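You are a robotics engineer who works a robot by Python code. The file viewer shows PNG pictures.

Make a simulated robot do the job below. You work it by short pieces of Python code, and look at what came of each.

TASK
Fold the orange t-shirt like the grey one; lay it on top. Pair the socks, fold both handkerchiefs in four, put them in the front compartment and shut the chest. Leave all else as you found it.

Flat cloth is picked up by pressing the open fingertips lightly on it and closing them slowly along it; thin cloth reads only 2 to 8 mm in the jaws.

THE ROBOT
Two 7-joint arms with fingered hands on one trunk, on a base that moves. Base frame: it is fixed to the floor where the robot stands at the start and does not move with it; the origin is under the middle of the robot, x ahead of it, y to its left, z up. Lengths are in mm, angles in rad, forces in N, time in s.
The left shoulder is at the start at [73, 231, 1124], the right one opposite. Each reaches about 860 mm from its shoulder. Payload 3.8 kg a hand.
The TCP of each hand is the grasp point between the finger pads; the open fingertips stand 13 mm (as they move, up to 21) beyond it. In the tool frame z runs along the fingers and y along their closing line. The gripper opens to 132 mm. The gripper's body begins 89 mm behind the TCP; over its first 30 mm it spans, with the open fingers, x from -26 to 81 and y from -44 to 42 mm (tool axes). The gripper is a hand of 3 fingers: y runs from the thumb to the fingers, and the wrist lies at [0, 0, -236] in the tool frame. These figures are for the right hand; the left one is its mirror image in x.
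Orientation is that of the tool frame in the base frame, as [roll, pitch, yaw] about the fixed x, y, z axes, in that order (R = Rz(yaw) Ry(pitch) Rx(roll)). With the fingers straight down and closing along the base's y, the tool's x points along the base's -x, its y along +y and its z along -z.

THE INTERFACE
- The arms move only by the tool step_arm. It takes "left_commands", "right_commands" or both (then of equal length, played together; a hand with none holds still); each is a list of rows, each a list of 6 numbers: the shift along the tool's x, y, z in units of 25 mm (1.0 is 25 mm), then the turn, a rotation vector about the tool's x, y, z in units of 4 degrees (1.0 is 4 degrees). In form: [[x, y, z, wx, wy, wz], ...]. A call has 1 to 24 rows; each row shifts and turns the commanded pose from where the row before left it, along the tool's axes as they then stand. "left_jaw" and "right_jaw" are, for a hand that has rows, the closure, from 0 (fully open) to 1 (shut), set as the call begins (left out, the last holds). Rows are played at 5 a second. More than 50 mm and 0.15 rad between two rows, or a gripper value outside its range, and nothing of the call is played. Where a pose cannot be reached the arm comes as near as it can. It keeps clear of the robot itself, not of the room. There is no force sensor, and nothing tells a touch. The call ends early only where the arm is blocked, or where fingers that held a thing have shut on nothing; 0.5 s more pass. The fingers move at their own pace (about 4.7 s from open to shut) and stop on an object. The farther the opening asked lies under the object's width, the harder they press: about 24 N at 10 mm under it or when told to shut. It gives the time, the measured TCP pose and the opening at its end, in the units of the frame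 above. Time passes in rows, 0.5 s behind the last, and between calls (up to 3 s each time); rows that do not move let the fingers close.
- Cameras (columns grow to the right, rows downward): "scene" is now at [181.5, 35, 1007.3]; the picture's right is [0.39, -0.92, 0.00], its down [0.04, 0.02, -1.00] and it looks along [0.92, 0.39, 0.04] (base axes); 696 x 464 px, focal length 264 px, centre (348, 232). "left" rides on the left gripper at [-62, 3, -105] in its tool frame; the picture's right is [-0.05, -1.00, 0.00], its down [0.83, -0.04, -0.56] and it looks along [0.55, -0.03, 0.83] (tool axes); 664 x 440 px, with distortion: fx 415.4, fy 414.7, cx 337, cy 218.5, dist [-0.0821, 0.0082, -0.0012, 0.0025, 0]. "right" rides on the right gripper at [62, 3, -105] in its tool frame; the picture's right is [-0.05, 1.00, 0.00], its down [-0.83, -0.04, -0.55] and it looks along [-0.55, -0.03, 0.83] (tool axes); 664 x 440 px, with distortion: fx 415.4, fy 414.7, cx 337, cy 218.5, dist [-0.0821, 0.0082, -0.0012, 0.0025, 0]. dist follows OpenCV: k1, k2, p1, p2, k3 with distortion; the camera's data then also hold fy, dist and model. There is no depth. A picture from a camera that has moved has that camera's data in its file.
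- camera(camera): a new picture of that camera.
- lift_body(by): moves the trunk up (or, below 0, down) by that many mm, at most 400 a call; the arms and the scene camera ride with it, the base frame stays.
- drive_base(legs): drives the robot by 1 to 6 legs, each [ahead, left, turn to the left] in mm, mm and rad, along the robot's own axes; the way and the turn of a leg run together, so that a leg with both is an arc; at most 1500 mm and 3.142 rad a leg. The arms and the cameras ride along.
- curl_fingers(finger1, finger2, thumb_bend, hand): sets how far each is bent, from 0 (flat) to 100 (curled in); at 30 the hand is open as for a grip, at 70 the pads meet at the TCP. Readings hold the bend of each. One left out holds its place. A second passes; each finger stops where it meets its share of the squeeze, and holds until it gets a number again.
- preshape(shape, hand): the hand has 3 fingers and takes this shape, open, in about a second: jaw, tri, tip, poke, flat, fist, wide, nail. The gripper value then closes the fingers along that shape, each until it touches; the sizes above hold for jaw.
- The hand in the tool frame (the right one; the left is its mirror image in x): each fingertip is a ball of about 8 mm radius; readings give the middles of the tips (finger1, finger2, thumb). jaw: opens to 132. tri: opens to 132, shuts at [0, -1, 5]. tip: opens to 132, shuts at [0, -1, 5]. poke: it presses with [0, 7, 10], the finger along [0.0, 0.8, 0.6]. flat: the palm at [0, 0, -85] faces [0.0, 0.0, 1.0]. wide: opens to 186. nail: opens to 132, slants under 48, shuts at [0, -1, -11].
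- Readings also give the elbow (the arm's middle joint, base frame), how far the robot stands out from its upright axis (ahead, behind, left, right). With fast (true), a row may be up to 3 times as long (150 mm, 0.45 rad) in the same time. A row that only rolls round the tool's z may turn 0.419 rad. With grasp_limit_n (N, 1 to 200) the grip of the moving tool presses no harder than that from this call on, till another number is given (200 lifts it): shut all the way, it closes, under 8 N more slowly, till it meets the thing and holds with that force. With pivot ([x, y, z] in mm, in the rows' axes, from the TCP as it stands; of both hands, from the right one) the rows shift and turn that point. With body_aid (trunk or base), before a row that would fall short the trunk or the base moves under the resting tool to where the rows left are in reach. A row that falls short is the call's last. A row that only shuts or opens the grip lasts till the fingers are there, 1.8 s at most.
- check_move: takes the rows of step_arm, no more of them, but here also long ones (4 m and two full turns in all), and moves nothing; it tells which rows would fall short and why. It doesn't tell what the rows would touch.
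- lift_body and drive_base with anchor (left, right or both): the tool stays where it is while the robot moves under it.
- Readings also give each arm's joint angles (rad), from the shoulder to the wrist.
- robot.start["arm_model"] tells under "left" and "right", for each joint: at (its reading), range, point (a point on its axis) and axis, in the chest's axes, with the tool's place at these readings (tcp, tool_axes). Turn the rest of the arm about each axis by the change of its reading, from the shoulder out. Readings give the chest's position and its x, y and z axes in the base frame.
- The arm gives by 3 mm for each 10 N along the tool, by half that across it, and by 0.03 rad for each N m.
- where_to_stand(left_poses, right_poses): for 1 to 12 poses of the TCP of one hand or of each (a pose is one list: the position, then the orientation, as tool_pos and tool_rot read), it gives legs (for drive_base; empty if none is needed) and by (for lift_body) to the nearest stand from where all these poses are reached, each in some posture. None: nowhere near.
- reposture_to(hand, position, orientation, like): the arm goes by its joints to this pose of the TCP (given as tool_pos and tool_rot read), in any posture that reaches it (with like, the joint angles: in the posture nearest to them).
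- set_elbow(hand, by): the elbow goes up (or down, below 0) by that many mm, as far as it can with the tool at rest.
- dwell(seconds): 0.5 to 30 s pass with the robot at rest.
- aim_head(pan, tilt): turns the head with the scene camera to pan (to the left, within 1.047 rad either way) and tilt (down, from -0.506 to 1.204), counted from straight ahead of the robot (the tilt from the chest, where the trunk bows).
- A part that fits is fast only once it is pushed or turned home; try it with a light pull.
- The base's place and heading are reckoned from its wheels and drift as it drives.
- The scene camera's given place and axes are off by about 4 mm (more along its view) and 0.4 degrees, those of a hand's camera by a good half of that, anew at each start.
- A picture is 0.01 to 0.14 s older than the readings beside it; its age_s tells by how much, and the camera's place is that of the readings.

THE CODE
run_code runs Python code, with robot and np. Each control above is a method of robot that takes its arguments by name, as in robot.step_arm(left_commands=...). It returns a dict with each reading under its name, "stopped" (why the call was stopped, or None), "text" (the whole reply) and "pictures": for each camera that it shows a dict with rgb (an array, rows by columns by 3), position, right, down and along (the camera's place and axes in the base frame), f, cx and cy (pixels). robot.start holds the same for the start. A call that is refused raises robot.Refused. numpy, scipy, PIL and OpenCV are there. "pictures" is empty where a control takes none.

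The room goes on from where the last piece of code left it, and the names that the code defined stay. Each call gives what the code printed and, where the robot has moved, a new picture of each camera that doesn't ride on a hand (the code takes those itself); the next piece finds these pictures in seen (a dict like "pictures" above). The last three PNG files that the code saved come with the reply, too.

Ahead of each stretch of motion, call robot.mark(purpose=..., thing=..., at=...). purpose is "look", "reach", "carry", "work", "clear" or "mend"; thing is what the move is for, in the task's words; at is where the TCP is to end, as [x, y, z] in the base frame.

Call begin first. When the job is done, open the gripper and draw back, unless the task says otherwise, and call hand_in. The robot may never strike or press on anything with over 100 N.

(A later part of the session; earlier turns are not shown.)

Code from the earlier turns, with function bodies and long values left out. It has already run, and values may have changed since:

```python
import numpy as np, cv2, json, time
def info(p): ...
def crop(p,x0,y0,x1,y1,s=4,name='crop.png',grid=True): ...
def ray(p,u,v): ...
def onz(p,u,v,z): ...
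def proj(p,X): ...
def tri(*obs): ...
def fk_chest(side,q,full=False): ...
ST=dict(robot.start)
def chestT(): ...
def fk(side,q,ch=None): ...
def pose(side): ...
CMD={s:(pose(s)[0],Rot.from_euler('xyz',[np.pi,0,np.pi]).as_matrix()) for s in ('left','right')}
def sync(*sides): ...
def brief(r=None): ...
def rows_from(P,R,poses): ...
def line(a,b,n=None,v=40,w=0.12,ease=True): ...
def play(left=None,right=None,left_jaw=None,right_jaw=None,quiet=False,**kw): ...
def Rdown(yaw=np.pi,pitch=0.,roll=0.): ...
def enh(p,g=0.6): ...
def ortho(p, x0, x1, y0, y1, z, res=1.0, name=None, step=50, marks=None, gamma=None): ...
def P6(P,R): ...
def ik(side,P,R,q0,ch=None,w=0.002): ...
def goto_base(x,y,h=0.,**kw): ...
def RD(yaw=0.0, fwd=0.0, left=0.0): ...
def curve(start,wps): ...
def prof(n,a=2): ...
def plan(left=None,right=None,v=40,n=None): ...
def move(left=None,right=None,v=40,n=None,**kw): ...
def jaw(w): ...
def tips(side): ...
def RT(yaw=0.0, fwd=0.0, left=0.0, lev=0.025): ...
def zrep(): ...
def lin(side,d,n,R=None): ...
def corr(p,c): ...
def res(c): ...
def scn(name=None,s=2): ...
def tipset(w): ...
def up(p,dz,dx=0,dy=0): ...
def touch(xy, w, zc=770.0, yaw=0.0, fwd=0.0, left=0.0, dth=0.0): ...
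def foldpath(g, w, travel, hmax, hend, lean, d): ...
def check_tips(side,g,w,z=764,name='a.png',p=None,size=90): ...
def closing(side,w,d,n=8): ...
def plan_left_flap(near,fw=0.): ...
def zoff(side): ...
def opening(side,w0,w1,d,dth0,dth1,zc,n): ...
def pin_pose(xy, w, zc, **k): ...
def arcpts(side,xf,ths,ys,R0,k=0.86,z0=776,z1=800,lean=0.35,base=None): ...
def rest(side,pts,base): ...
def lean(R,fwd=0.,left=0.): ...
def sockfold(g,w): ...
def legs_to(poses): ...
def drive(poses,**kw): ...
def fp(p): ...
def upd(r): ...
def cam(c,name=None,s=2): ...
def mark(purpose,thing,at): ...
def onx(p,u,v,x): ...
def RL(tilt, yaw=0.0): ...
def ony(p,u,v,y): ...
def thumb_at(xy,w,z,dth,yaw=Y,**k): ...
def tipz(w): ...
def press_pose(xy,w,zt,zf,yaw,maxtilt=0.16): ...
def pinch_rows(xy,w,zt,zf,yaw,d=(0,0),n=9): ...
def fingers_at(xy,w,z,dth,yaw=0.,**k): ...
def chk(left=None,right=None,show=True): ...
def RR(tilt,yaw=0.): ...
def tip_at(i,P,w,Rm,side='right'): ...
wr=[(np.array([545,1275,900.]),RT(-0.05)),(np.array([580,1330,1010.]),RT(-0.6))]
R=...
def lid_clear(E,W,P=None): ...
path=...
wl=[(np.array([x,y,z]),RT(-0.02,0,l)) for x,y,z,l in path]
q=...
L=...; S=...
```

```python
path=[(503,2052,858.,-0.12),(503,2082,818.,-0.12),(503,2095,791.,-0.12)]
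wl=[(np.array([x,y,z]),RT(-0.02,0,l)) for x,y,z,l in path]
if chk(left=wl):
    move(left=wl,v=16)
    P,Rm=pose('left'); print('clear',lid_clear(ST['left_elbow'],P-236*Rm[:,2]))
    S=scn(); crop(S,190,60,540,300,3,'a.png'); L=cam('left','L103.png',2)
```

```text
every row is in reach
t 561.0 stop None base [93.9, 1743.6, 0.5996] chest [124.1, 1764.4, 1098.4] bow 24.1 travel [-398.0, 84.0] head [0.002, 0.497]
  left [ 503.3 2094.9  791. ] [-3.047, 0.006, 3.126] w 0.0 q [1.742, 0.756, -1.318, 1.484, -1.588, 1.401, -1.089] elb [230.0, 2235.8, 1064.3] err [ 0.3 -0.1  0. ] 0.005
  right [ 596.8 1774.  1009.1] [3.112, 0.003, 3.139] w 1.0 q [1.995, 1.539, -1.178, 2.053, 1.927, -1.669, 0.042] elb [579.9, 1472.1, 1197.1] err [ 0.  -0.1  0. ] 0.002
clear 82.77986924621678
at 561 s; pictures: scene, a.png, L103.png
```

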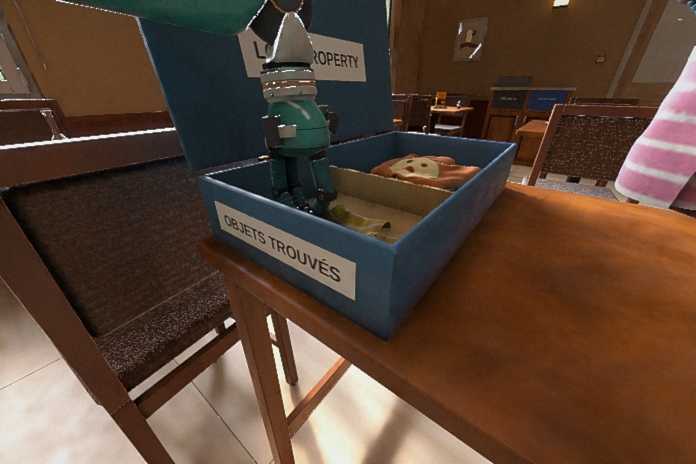

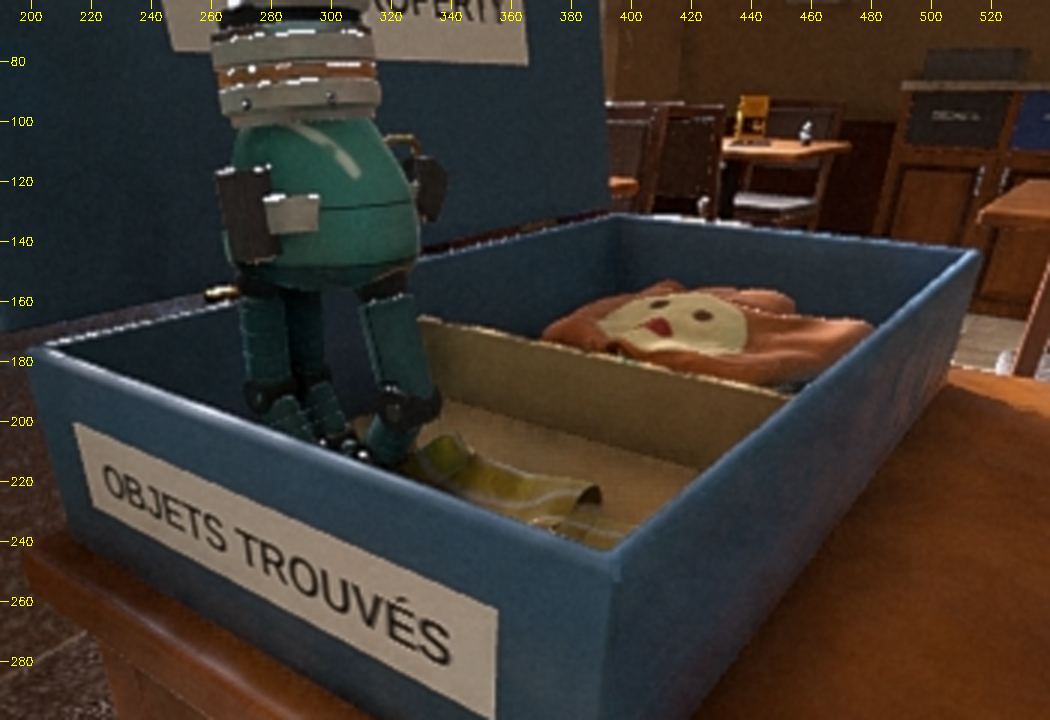

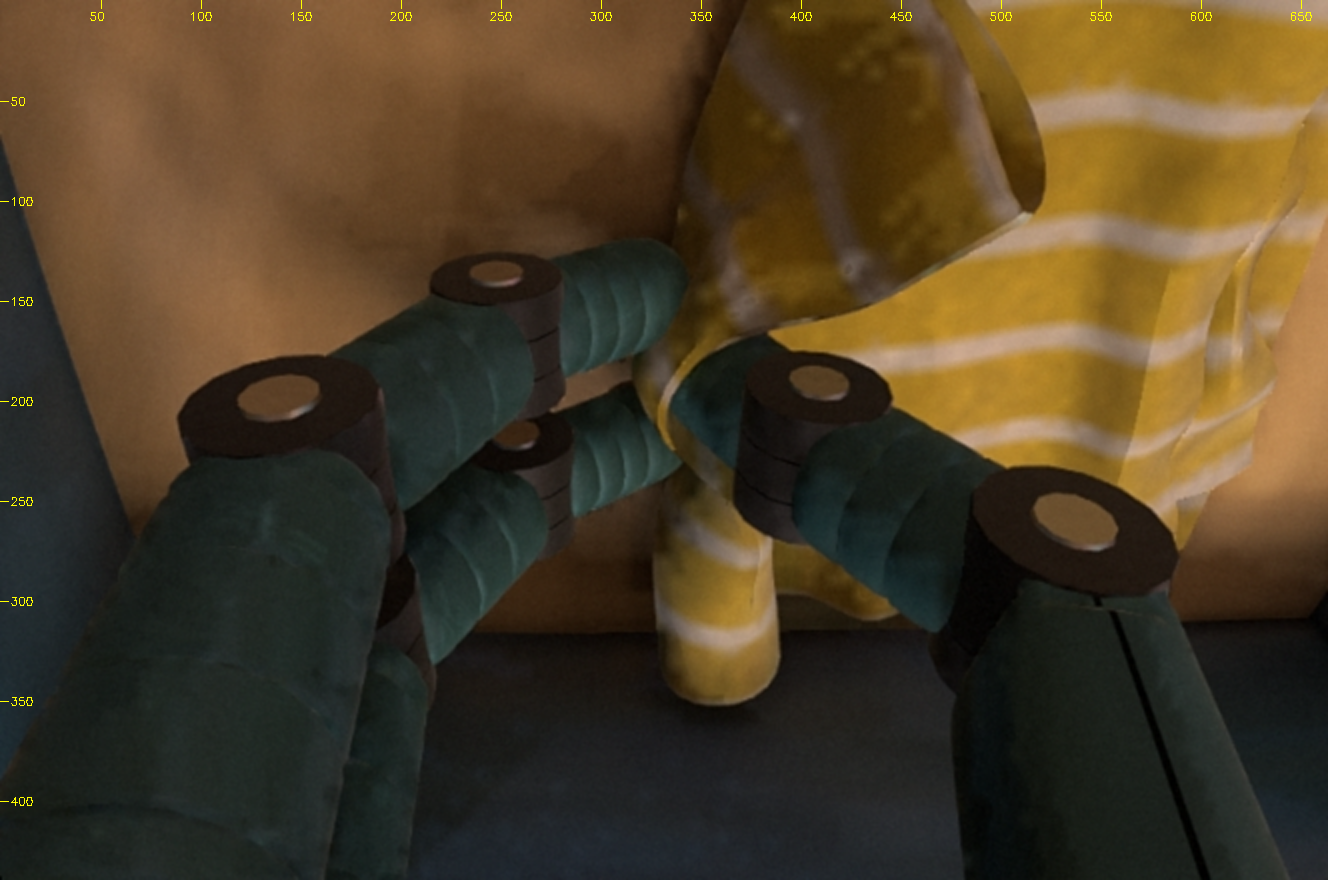

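```python
w=22
Rl=RT(-0.02,0,0.15)
wl=[tip_at(2,(503,2090,783),w,RT(-0.02,0,0.05),'left'),tip_at(2,(503,2113,781),w,Rl,'left'),tip_at(2,(503,2116,815),w,Rl,'left'),(np.array([500,2085,935.]),RT(-0.02,0,0.0))]
if chk(left=wl):
    mark('clear','yellow handkerchief',wl[-1][0])
    play(left=line(CMD['left'],wl[0],n=4)+line(wl[0],wl[1],n=4)+line(wl[1],wl[2],n=2)+line(wl[2],wl[3],n=5),left_jaw=jaw(w))
    S=scn(); crop(S,190,60,540,300,3,'a.png'); L=cam('left','L104.png',2); ortho(L,400,680,1910,2210,775,0.35,'b.png',step=20,gamma=0.8)
```

```text
every row is in reach
t 564.3 stop None base [93.9, 1743.6, 0.5996] chest [124.1, 1764.4, 1098.0] bow 24.2 travel [-398.0, 84.0] head [0.002, 0.497]
  left [ 499.6 2084.3  935.1] [3.113, 0.002, 3.123] w 22.7 q [2.005, 0.791, -1.264, 1.562, -1.471, 1.648, -0.97] elb [240.8, 2227.0, 1148.9] err [-0.4 -0.7  0.1] 0.004
  right [ 596.8 1773.9 1009.1] [3.112, 0.003, 3.139] w 1.0 q [1.997, 1.539, -1.176, 2.053, 1.927, -1.67, 0.044] elb [580.0, 1472.1, 1195.9] err [ 0.  -0.2  0. ] 0.002
at 564 s; pictures: scene, a.png, L104.png, b.png
```

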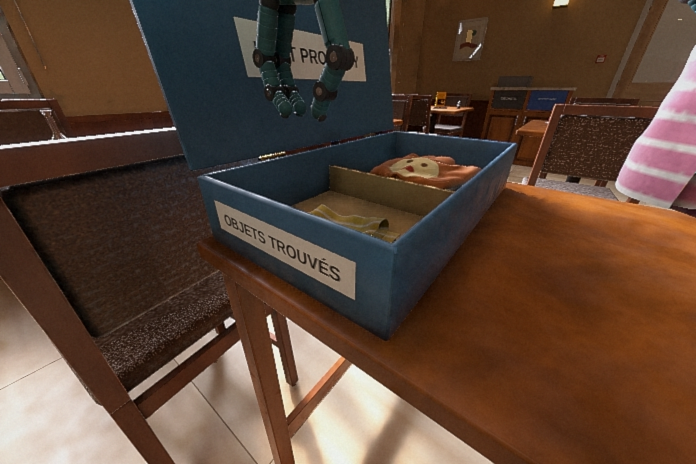

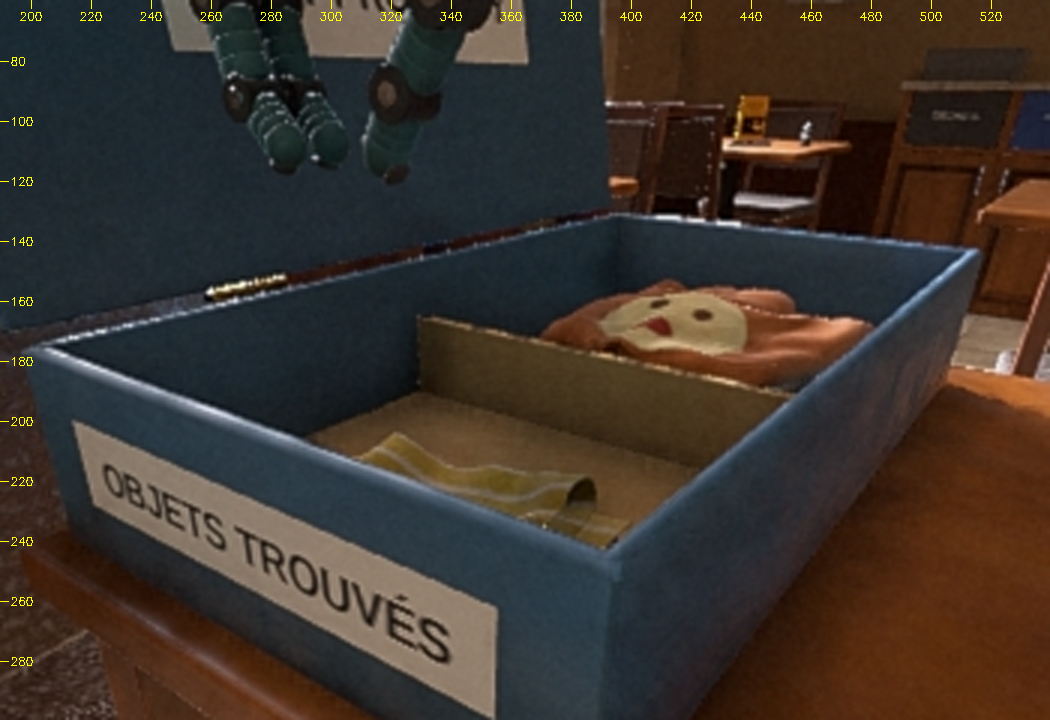

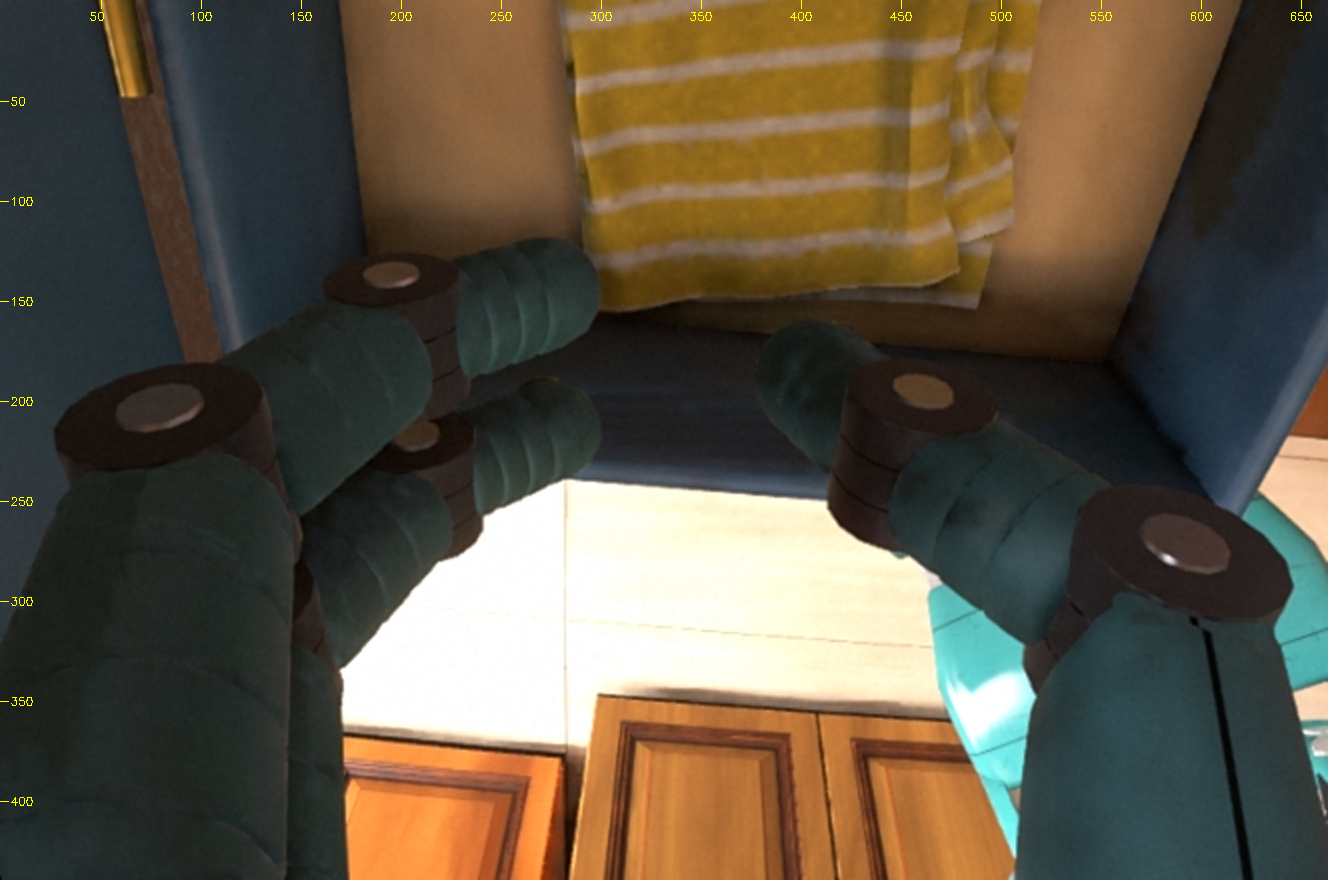

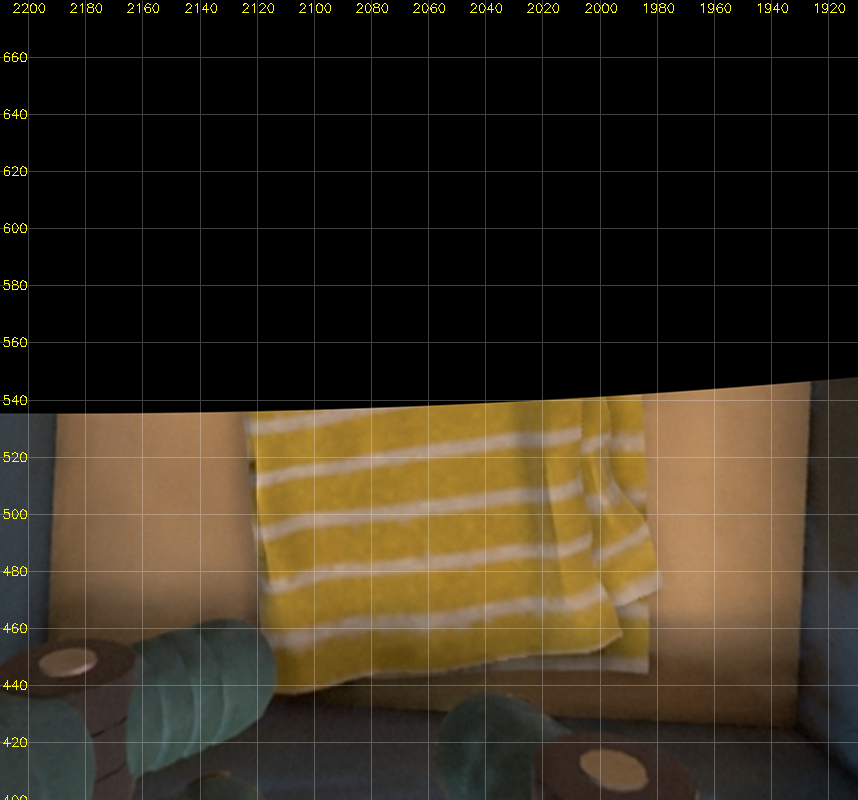

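```python
wl=[(np.array([420,2085,990.]),RT(0.2)),(np.array([260,2140,1000.]),RT(0.6))]
wr=[(np.array([560,1860,1020.]),RT(0.0)),(np.array([503,1968,1010.]),RT(-0.02))]
if chk(left=wl,right=wr):
    mark('carry','pink handkerchief',[503,2080,797])
    move(left=wl,right=wr,v=25)
    S=scn('S105.png'); R=cam('right','R105.png',1)
```

```text
every row is in reach
t 567.4 stop None base [93.8, 1743.7, 0.5996] chest [123.9, 1764.4, 1098.9] bow 24.1 travel [-398.0, 84.0] head [0.002, 0.497]
  left [ 259.3 2139.4 1000.1] [3.119, 0.003, -2.543] w 22.7 q [1.981, 1.555, -1.094, 2.314, -1.15, 1.677, -0.311] elb [11.9, 2294.8, 1197.9] err [-0.7 -0.6  0.1] 0.004
  right [ 502.8 1967.6 1010. ] [3.11, 0.0, 3.126] w 1.0 q [2.147, 0.892, -1.23, 1.765, 1.855, -1.667, 0.422] elb [594.0, 1679.0, 1200.9] err [-0.2 -0.4  0. ] 0.008
at 568 s; pictures: scene, S105.png, R105.png
```

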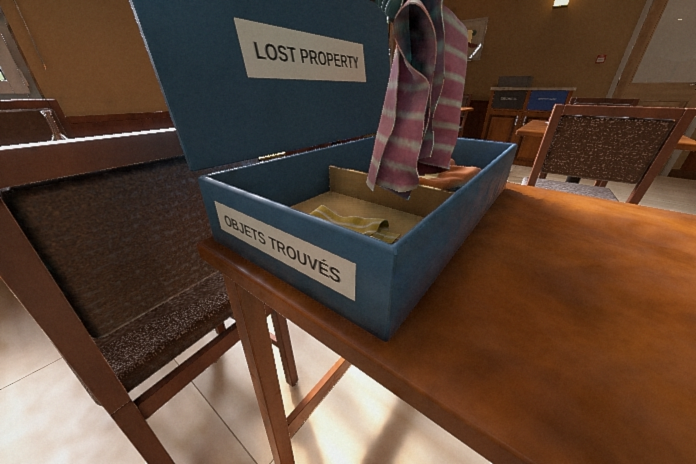

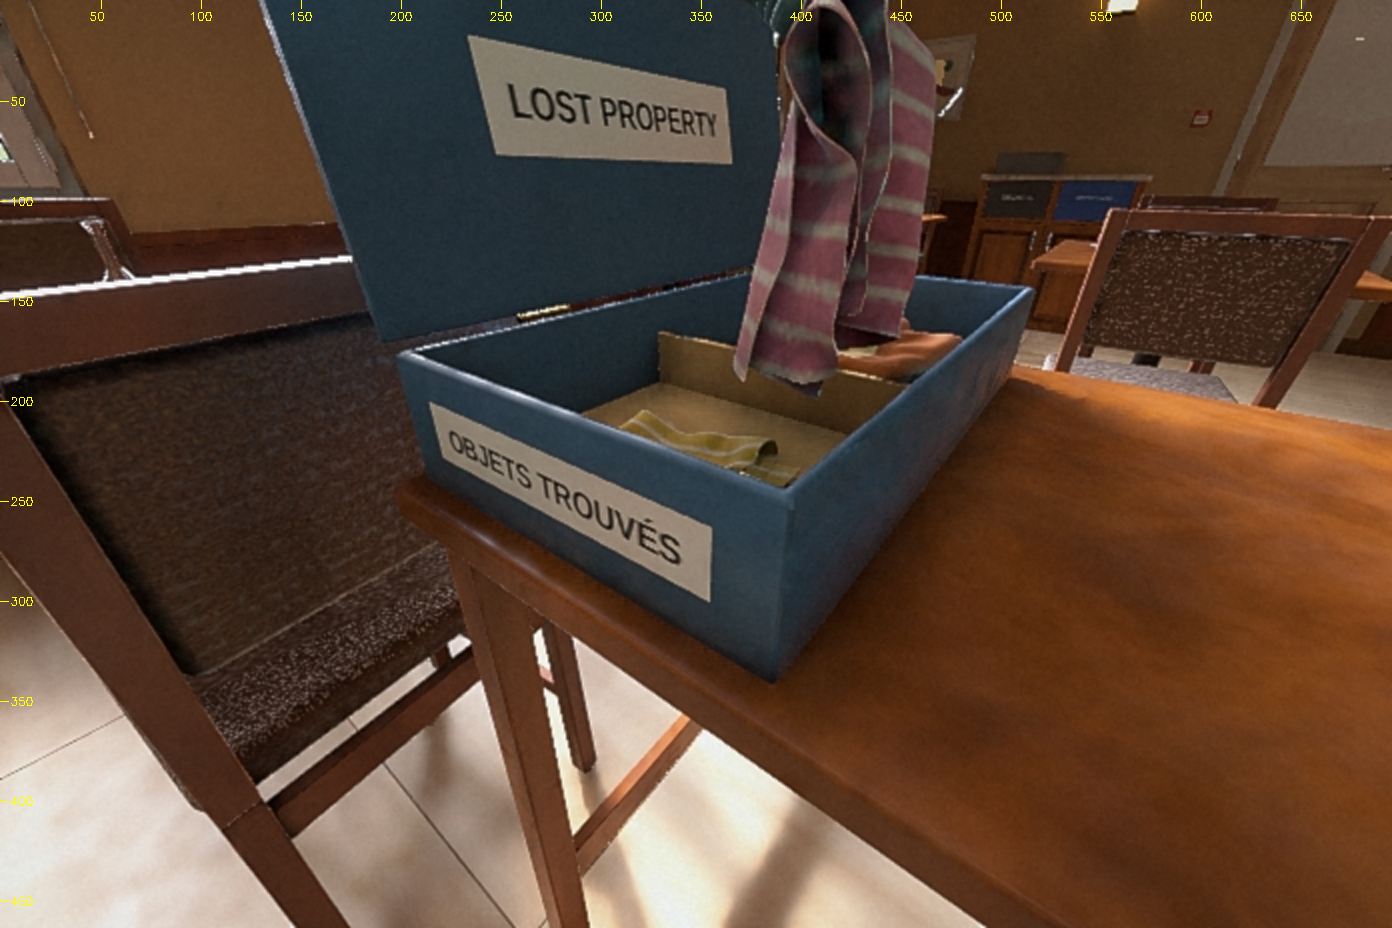

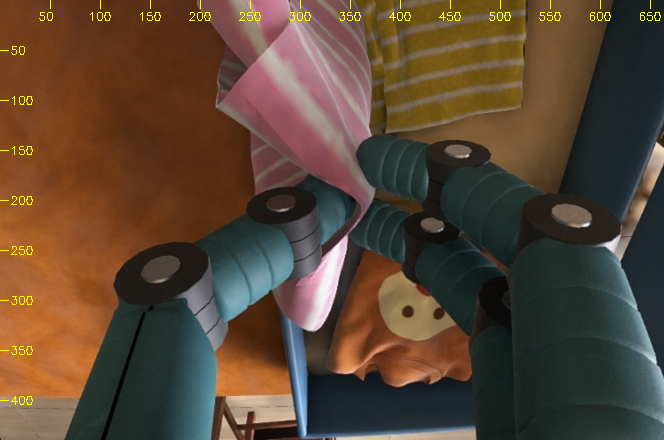

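```python
print(ony(S,409,197,1950),ony(S,371,190,1985),ony(S,448,168,1950),ony(S,371,190,1975))
path=[(514,1963,950.,-0.05),(514,1960,916.,-0.12),(514,1978,906.,-0.18),(513,2016,890.,-0.2),(511,2054,864.,-0.18),(510,2083,824.,-0.15),(510,2094,797.,-0.12)]
wr=[(np.array([x,y,z]),RT(-0.02,0,l)) for x,y,z,l in path]
if chk(right=wr):
    mark('carry','pink handkerchief',wr[-1][0])
    move(right=wr,v=17)
    S=scn(); crop(S,190,60,540,300,3,'a.png'); R=cam('right','R106.png',2)
```

```text
[ 498.  1950.   860.2] [ 483.8 1985.   864.1] [ 624.1 1950.   861.9] [ 466.3 1975.   871.2]
every row is in reach
t 572.3 stop None base [93.9, 1743.7, 0.5996] chest [124.0, 1764.4, 1098.7] bow 24.1 travel [-398.0, 84.0] head [0.002, 0.497]
  left [ 259.8 2139.4 1000.1] [3.117, 0.003, -2.543] w 22.7 q [1.981, 1.553, -1.094, 2.313, -1.15, 1.679, -0.311] elb [12.8, 2295.1, 1198.1] err [-0.2 -0.6  0.1] 0.003
  right [ 509.6 2093.9  796.9] [-3.046, 0.002, 3.123] w 1.0 q [1.934, 0.323, -1.45, 1.04, 1.607, -1.499, 0.171] elb [526.0, 1821.9, 1081.1] err [-0.4 -0.1 -0.1] 0.001
at 572 s; pictures: scene, a.png, R106.png
```

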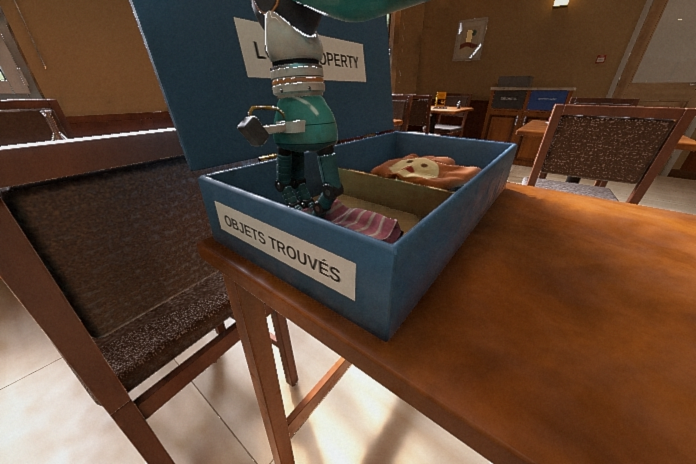

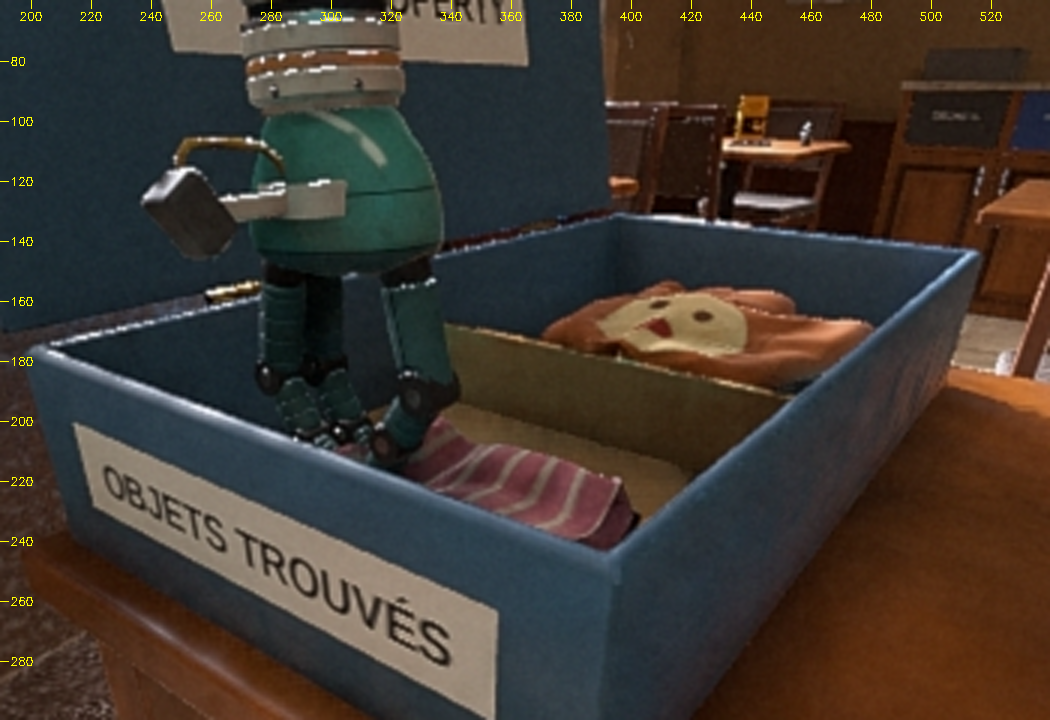

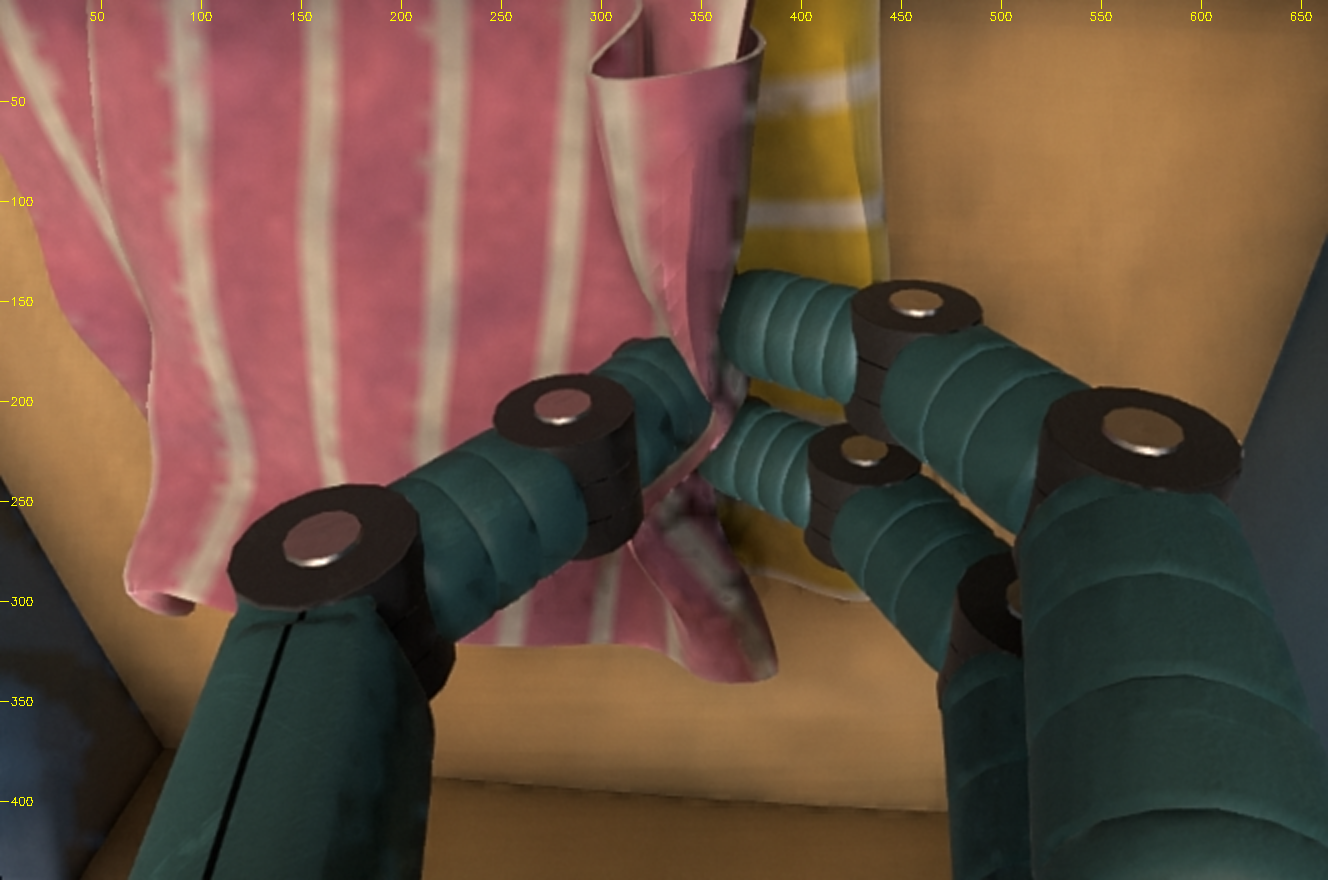

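```python
w=22
Rr=RT(-0.02,0,0.15)
wr=[tip_at(2,(510,2090,791),w,RT(-0.02,0,0.05)),tip_at(2,(510,2113,789),w,Rr),tip_at(2,(510,2116,820),w,Rr),(np.array([480,2010,960.]),RT(-0.02,-0.1,0.0))]
if chk(right=wr):
    mark('clear','pink handkerchief',wr[-1][0])
    play(right=line(CMD['right'],wr[0],n=4)+line(wr[0],wr[1],n=4)+line(wr[1],wr[2],n=2)+line(wr[2],wr[3],n=6),right_jaw=jaw(w))
    S=scn(); crop(S,190,60,540,300,3,'a.png'); R=cam('right','R107.png',2); ortho(R,400,680,1910,2210,782,0.35,'b.png',step=20,gamma=0.8)
```

```text
every row is in reach
t 576.0 stop None base [93.8, 1743.6, 0.5996] chest [124.1, 1764.4, 1098.6] bow 24.1 travel [-398.0, 84.0] head [0.002, 0.497]
  left [ 259.8 2139.4  999.8] [3.117, 0.003, -2.541] w 22.7 q [1.981, 1.553, -1.094, 2.313, -1.15, 1.679, -0.311] elb [12.8, 2295.1, 1198.1] err [-0.2 -0.6 -0.2] 0.003
  right [ 480.3 2009.2  959.8] [3.119, -0.098, 3.119] w 22.7 q [2.086, 0.759, -1.281, 1.649, 1.843, -1.569, 0.414] elb [588.2, 1718.1, 1172.0] err [ 0.3 -0.8 -0.2] 0.004
at 576 s; pictures: scene, a.png, R107.png, b.png
```

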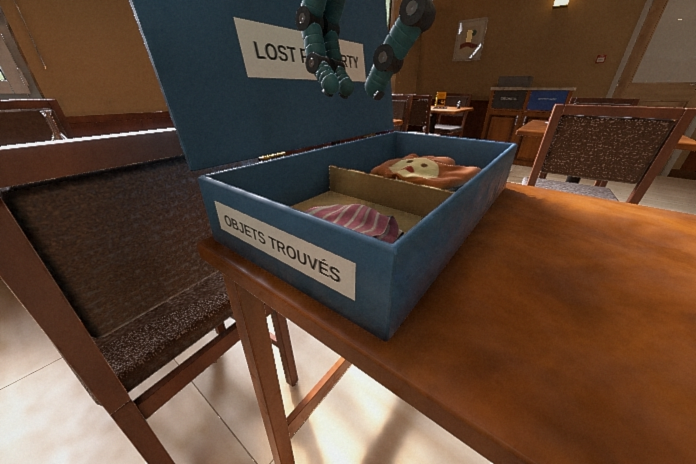

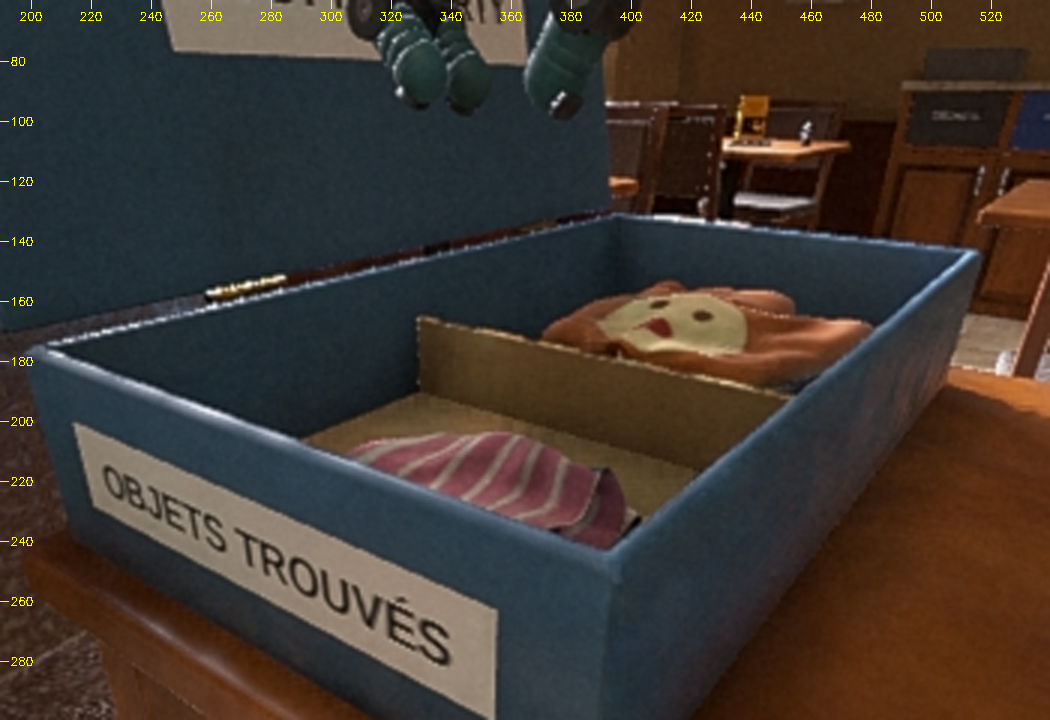

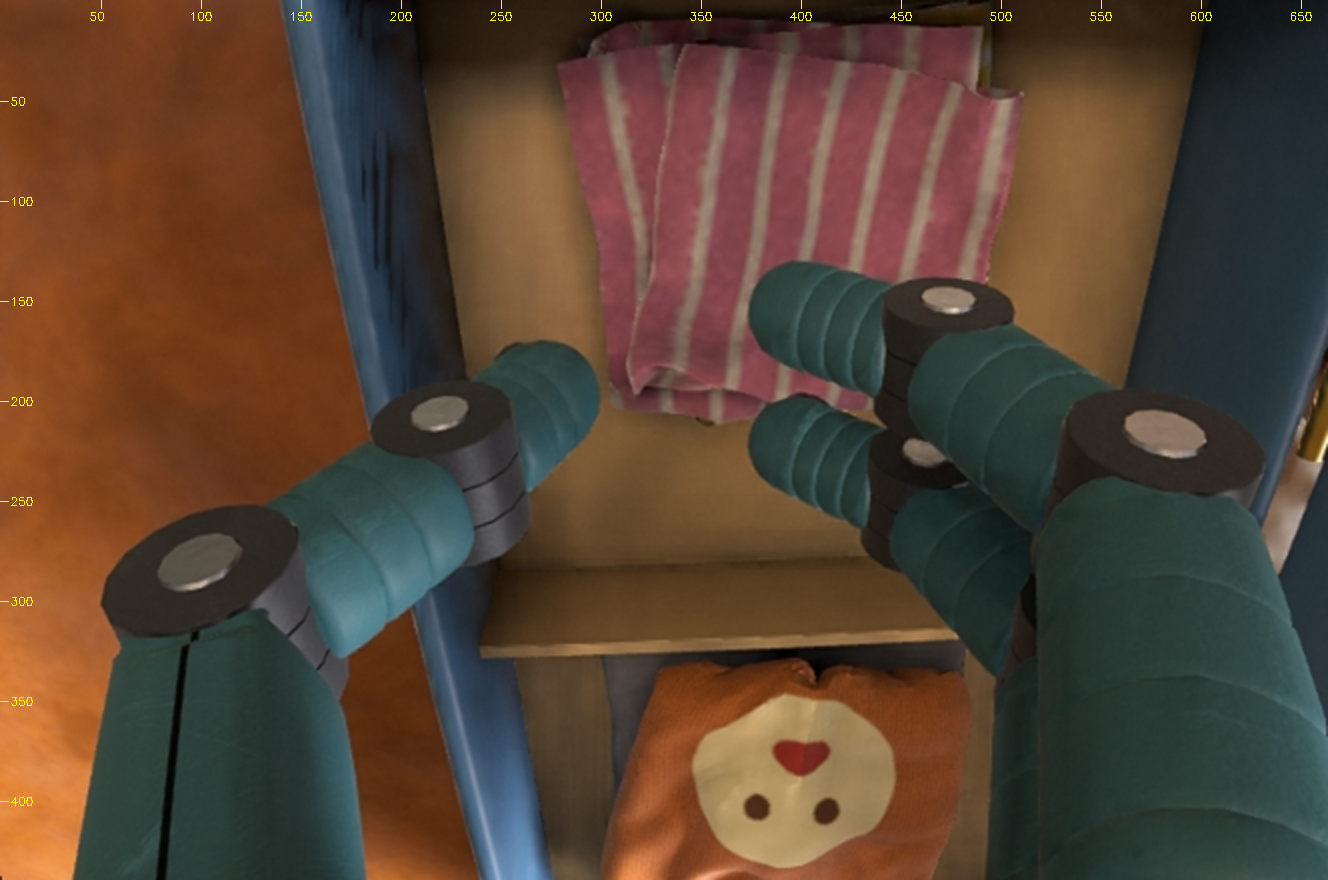

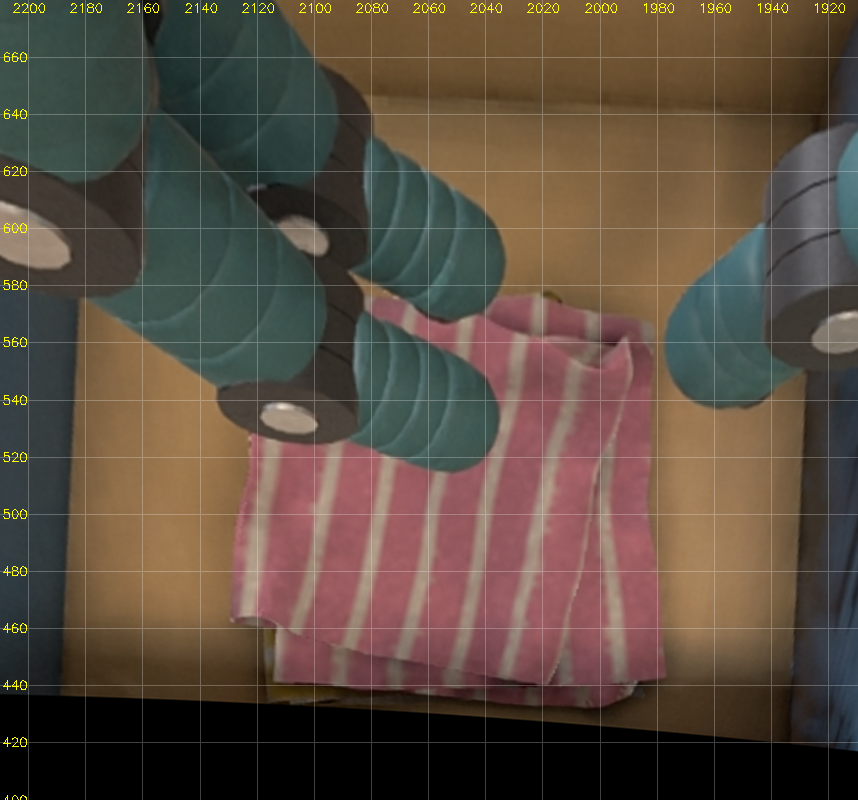

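```python
n0=fingers_at((480,2062),w,830,8,fwd=-0.1); n1=fingers_at((480,2062),w,785.5,8,fwd=-0.03); n2=fingers_at((479,2036),w,785.5,8,fwd=-0.03); n3=fingers_at((479,2034),w,830,8,fwd=-0.03); n4=(np.array([475,1990,955.]),RT(-0.02,-0.1,0.0))
if chk(right=[n0,n1,n2,n3,n4]):
    mark('work','pink handkerchief',n2[0])
    play(right=line(CMD['right'],n0,n=4)+line(n0,n1,n=4)+line(n1,n2,n=4)+line(n2,n3,n=3)+line(n3,n4,n=4))
    R=cam('right','R108.png',2); ortho(R,400,680,1910,2210,782,0.35,'b.png',step=20,gamma=0.8)
```

```text
every row is in reach
t 580.3 stop None base [93.9, 1743.6, 0.5996] chest [124.1, 1764.4, 1098.6] bow 24.1 travel [-398.0, 84.0] head [0.002, 0.497]
  left [ 259.8 2139.4  999.9] [3.117, 0.003, -2.541] w 22.7 q [1.981, 1.553, -1.094, 2.313, -1.15, 1.679, -0.311] elb [12.8, 2295.1, 1198.1] err [-0.2 -0.6 -0.1] 0.003
  right [ 475.4 1989.6  955.4] [3.121, -0.1, 3.126] w 22.7 q [2.072, 0.812, -1.281, 1.742, 1.848, -1.553, 0.443] elb [594.3, 1701.0, 1171.0] err [ 0.4 -0.4  0.4] 0.005
at 580 s; pictures: scene, R108.png, b.png
```

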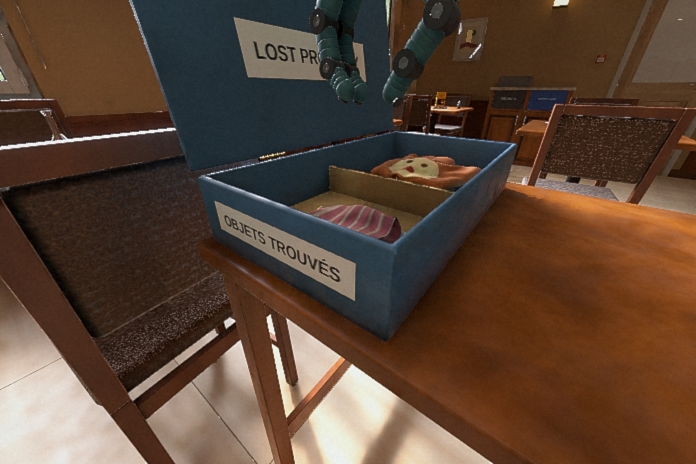

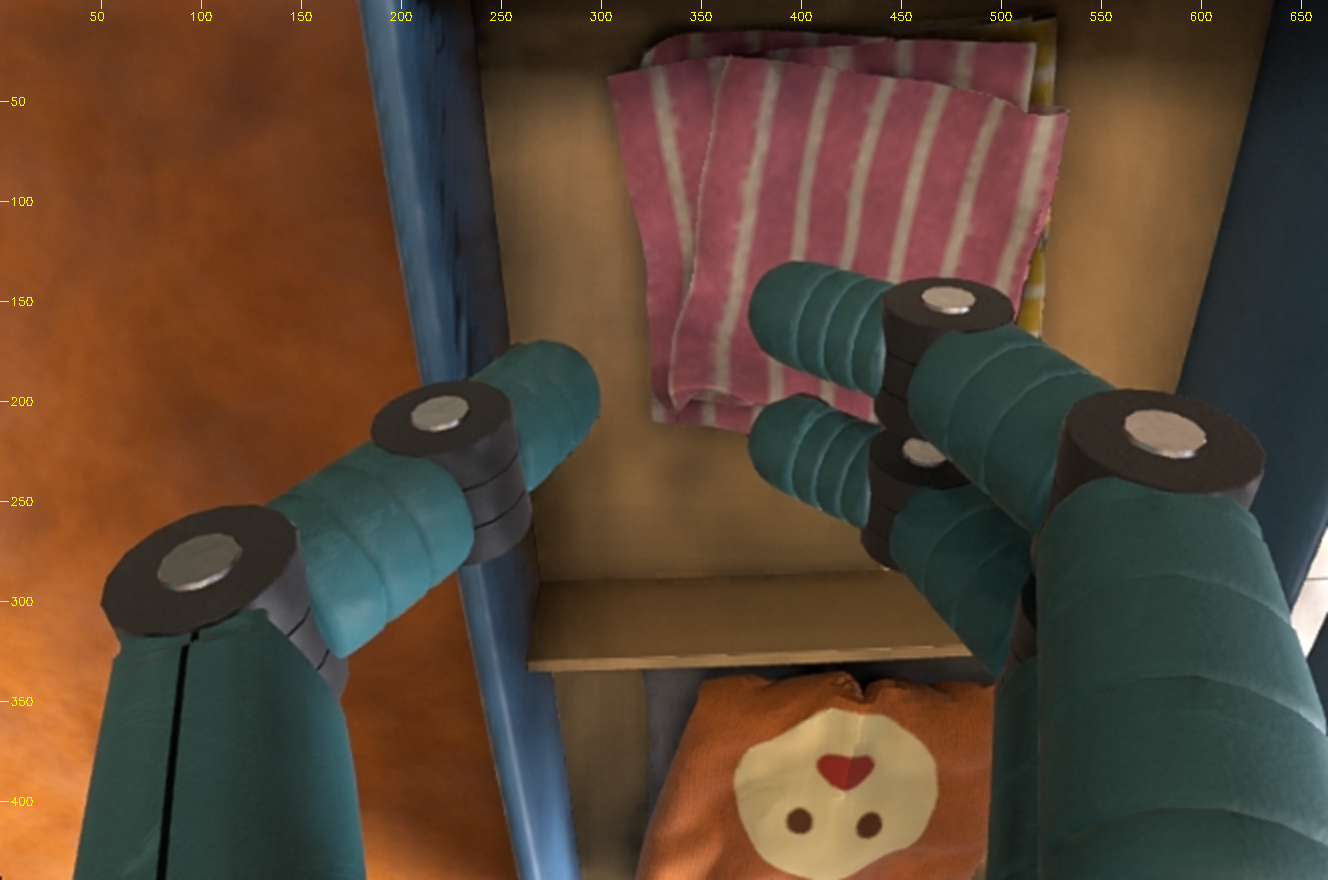

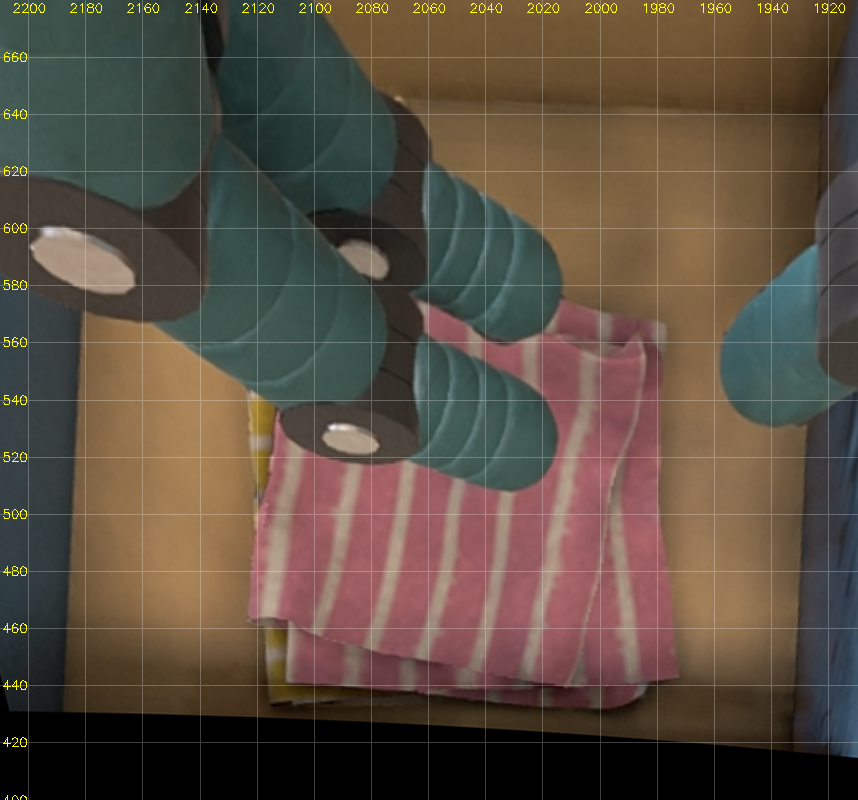

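```python
ys=0.58; us=np.array([-np.sin(ys),np.cos(ys)]); w=50
cs=np.array([517,1503.])+(33-14)*us
gs=press_pose(cs,w,768.0,778.0,ys)
wr=[(np.array([490,1800,940.]),RT(0.25)),up(gs,75)]
ok=chk(right=wr+[gs])
if ok:
    mark('reach','socks',gs[0])
    move(right=wr,right_jaw=jaw(w))
    R=cam('right','R109.png',2); check_tips('right',gs,w,775,'a.png',R,size=110)
```

```text
right hand would fall short: row 2 (row 2: joint 4, 6 at its end (1 is at the shoulder); short by 203.0 mm and 0.262 rad; another posture of the arm reaches the last pose; with body_aid the robot looks for a place from which the rows are in reach)
at 580 s; pictures: scene
```

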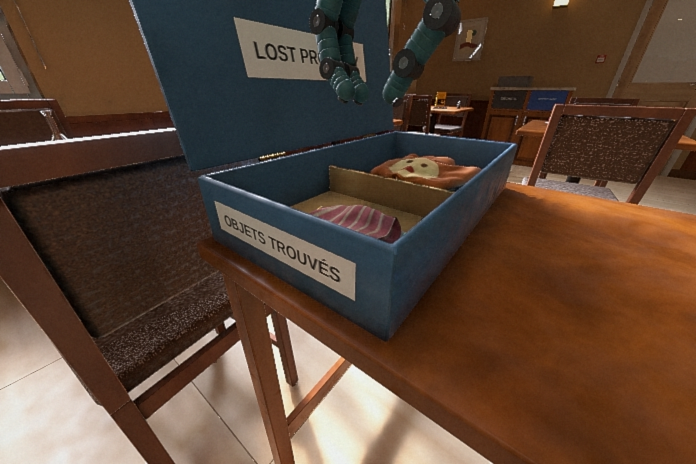

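```python
for path in ([(np.array([570,1820,935.]),RT(0.2)),(np.array([590,1640,880.]),RT(0.45))],[(np.array([600,1820,935.]),RT(0.2)),(np.array([620,1620,880.]),RT(0.45))]):
    print(chk(right=path+[up(gs,75),gs]))
```

```text
every row is in reach
True
every row is in reach
True
at 580 s; pictures: scene
```

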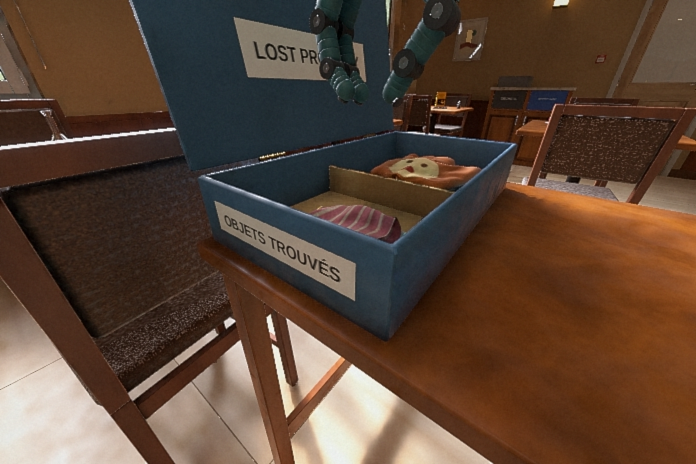

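```python
wr=[(np.array([575,1820,935.]),RT(0.2)),(np.array([595,1640,885.]),RT(0.45)),up(gs,80)]
if chk(right=wr+[gs]):
    mark('reach','socks',gs[0])
    move(right=wr,right_jaw=jaw(w))
    R=cam('right','R109.png',2); check_tips('right',gs,w,775,'a.png',R,size=110)
```

```text
every row is in reach
t 583.8 stop None base [93.9, 1743.7, 0.5996] chest [123.9, 1764.3, 1098.7] bow 24.1 travel [-398.0, 84.0] head [0.002, 0.497]
  left [ 259.7 2139.4 1000. ] [3.117, 0.003, -2.541] w 22.7 q [1.981, 1.553, -1.094, 2.313, -1.15, 1.679, -0.311] elb [12.8, 2295.1, 1198.1] err [-0.3 -0.6 -0. ] 0.003
  right [ 508.1 1518.   857. ] [2.981, 0.004, -2.566] w 49.6 q [1.557, 2.513, -1.658, 2.484, 1.859, -0.976, -1.367] elb [343.0, 1308.1, 1243.0] err [ 1.1 -0.3 -0.5] 0.006
at 584 s; pictures: scene, R109.png, a.png
```

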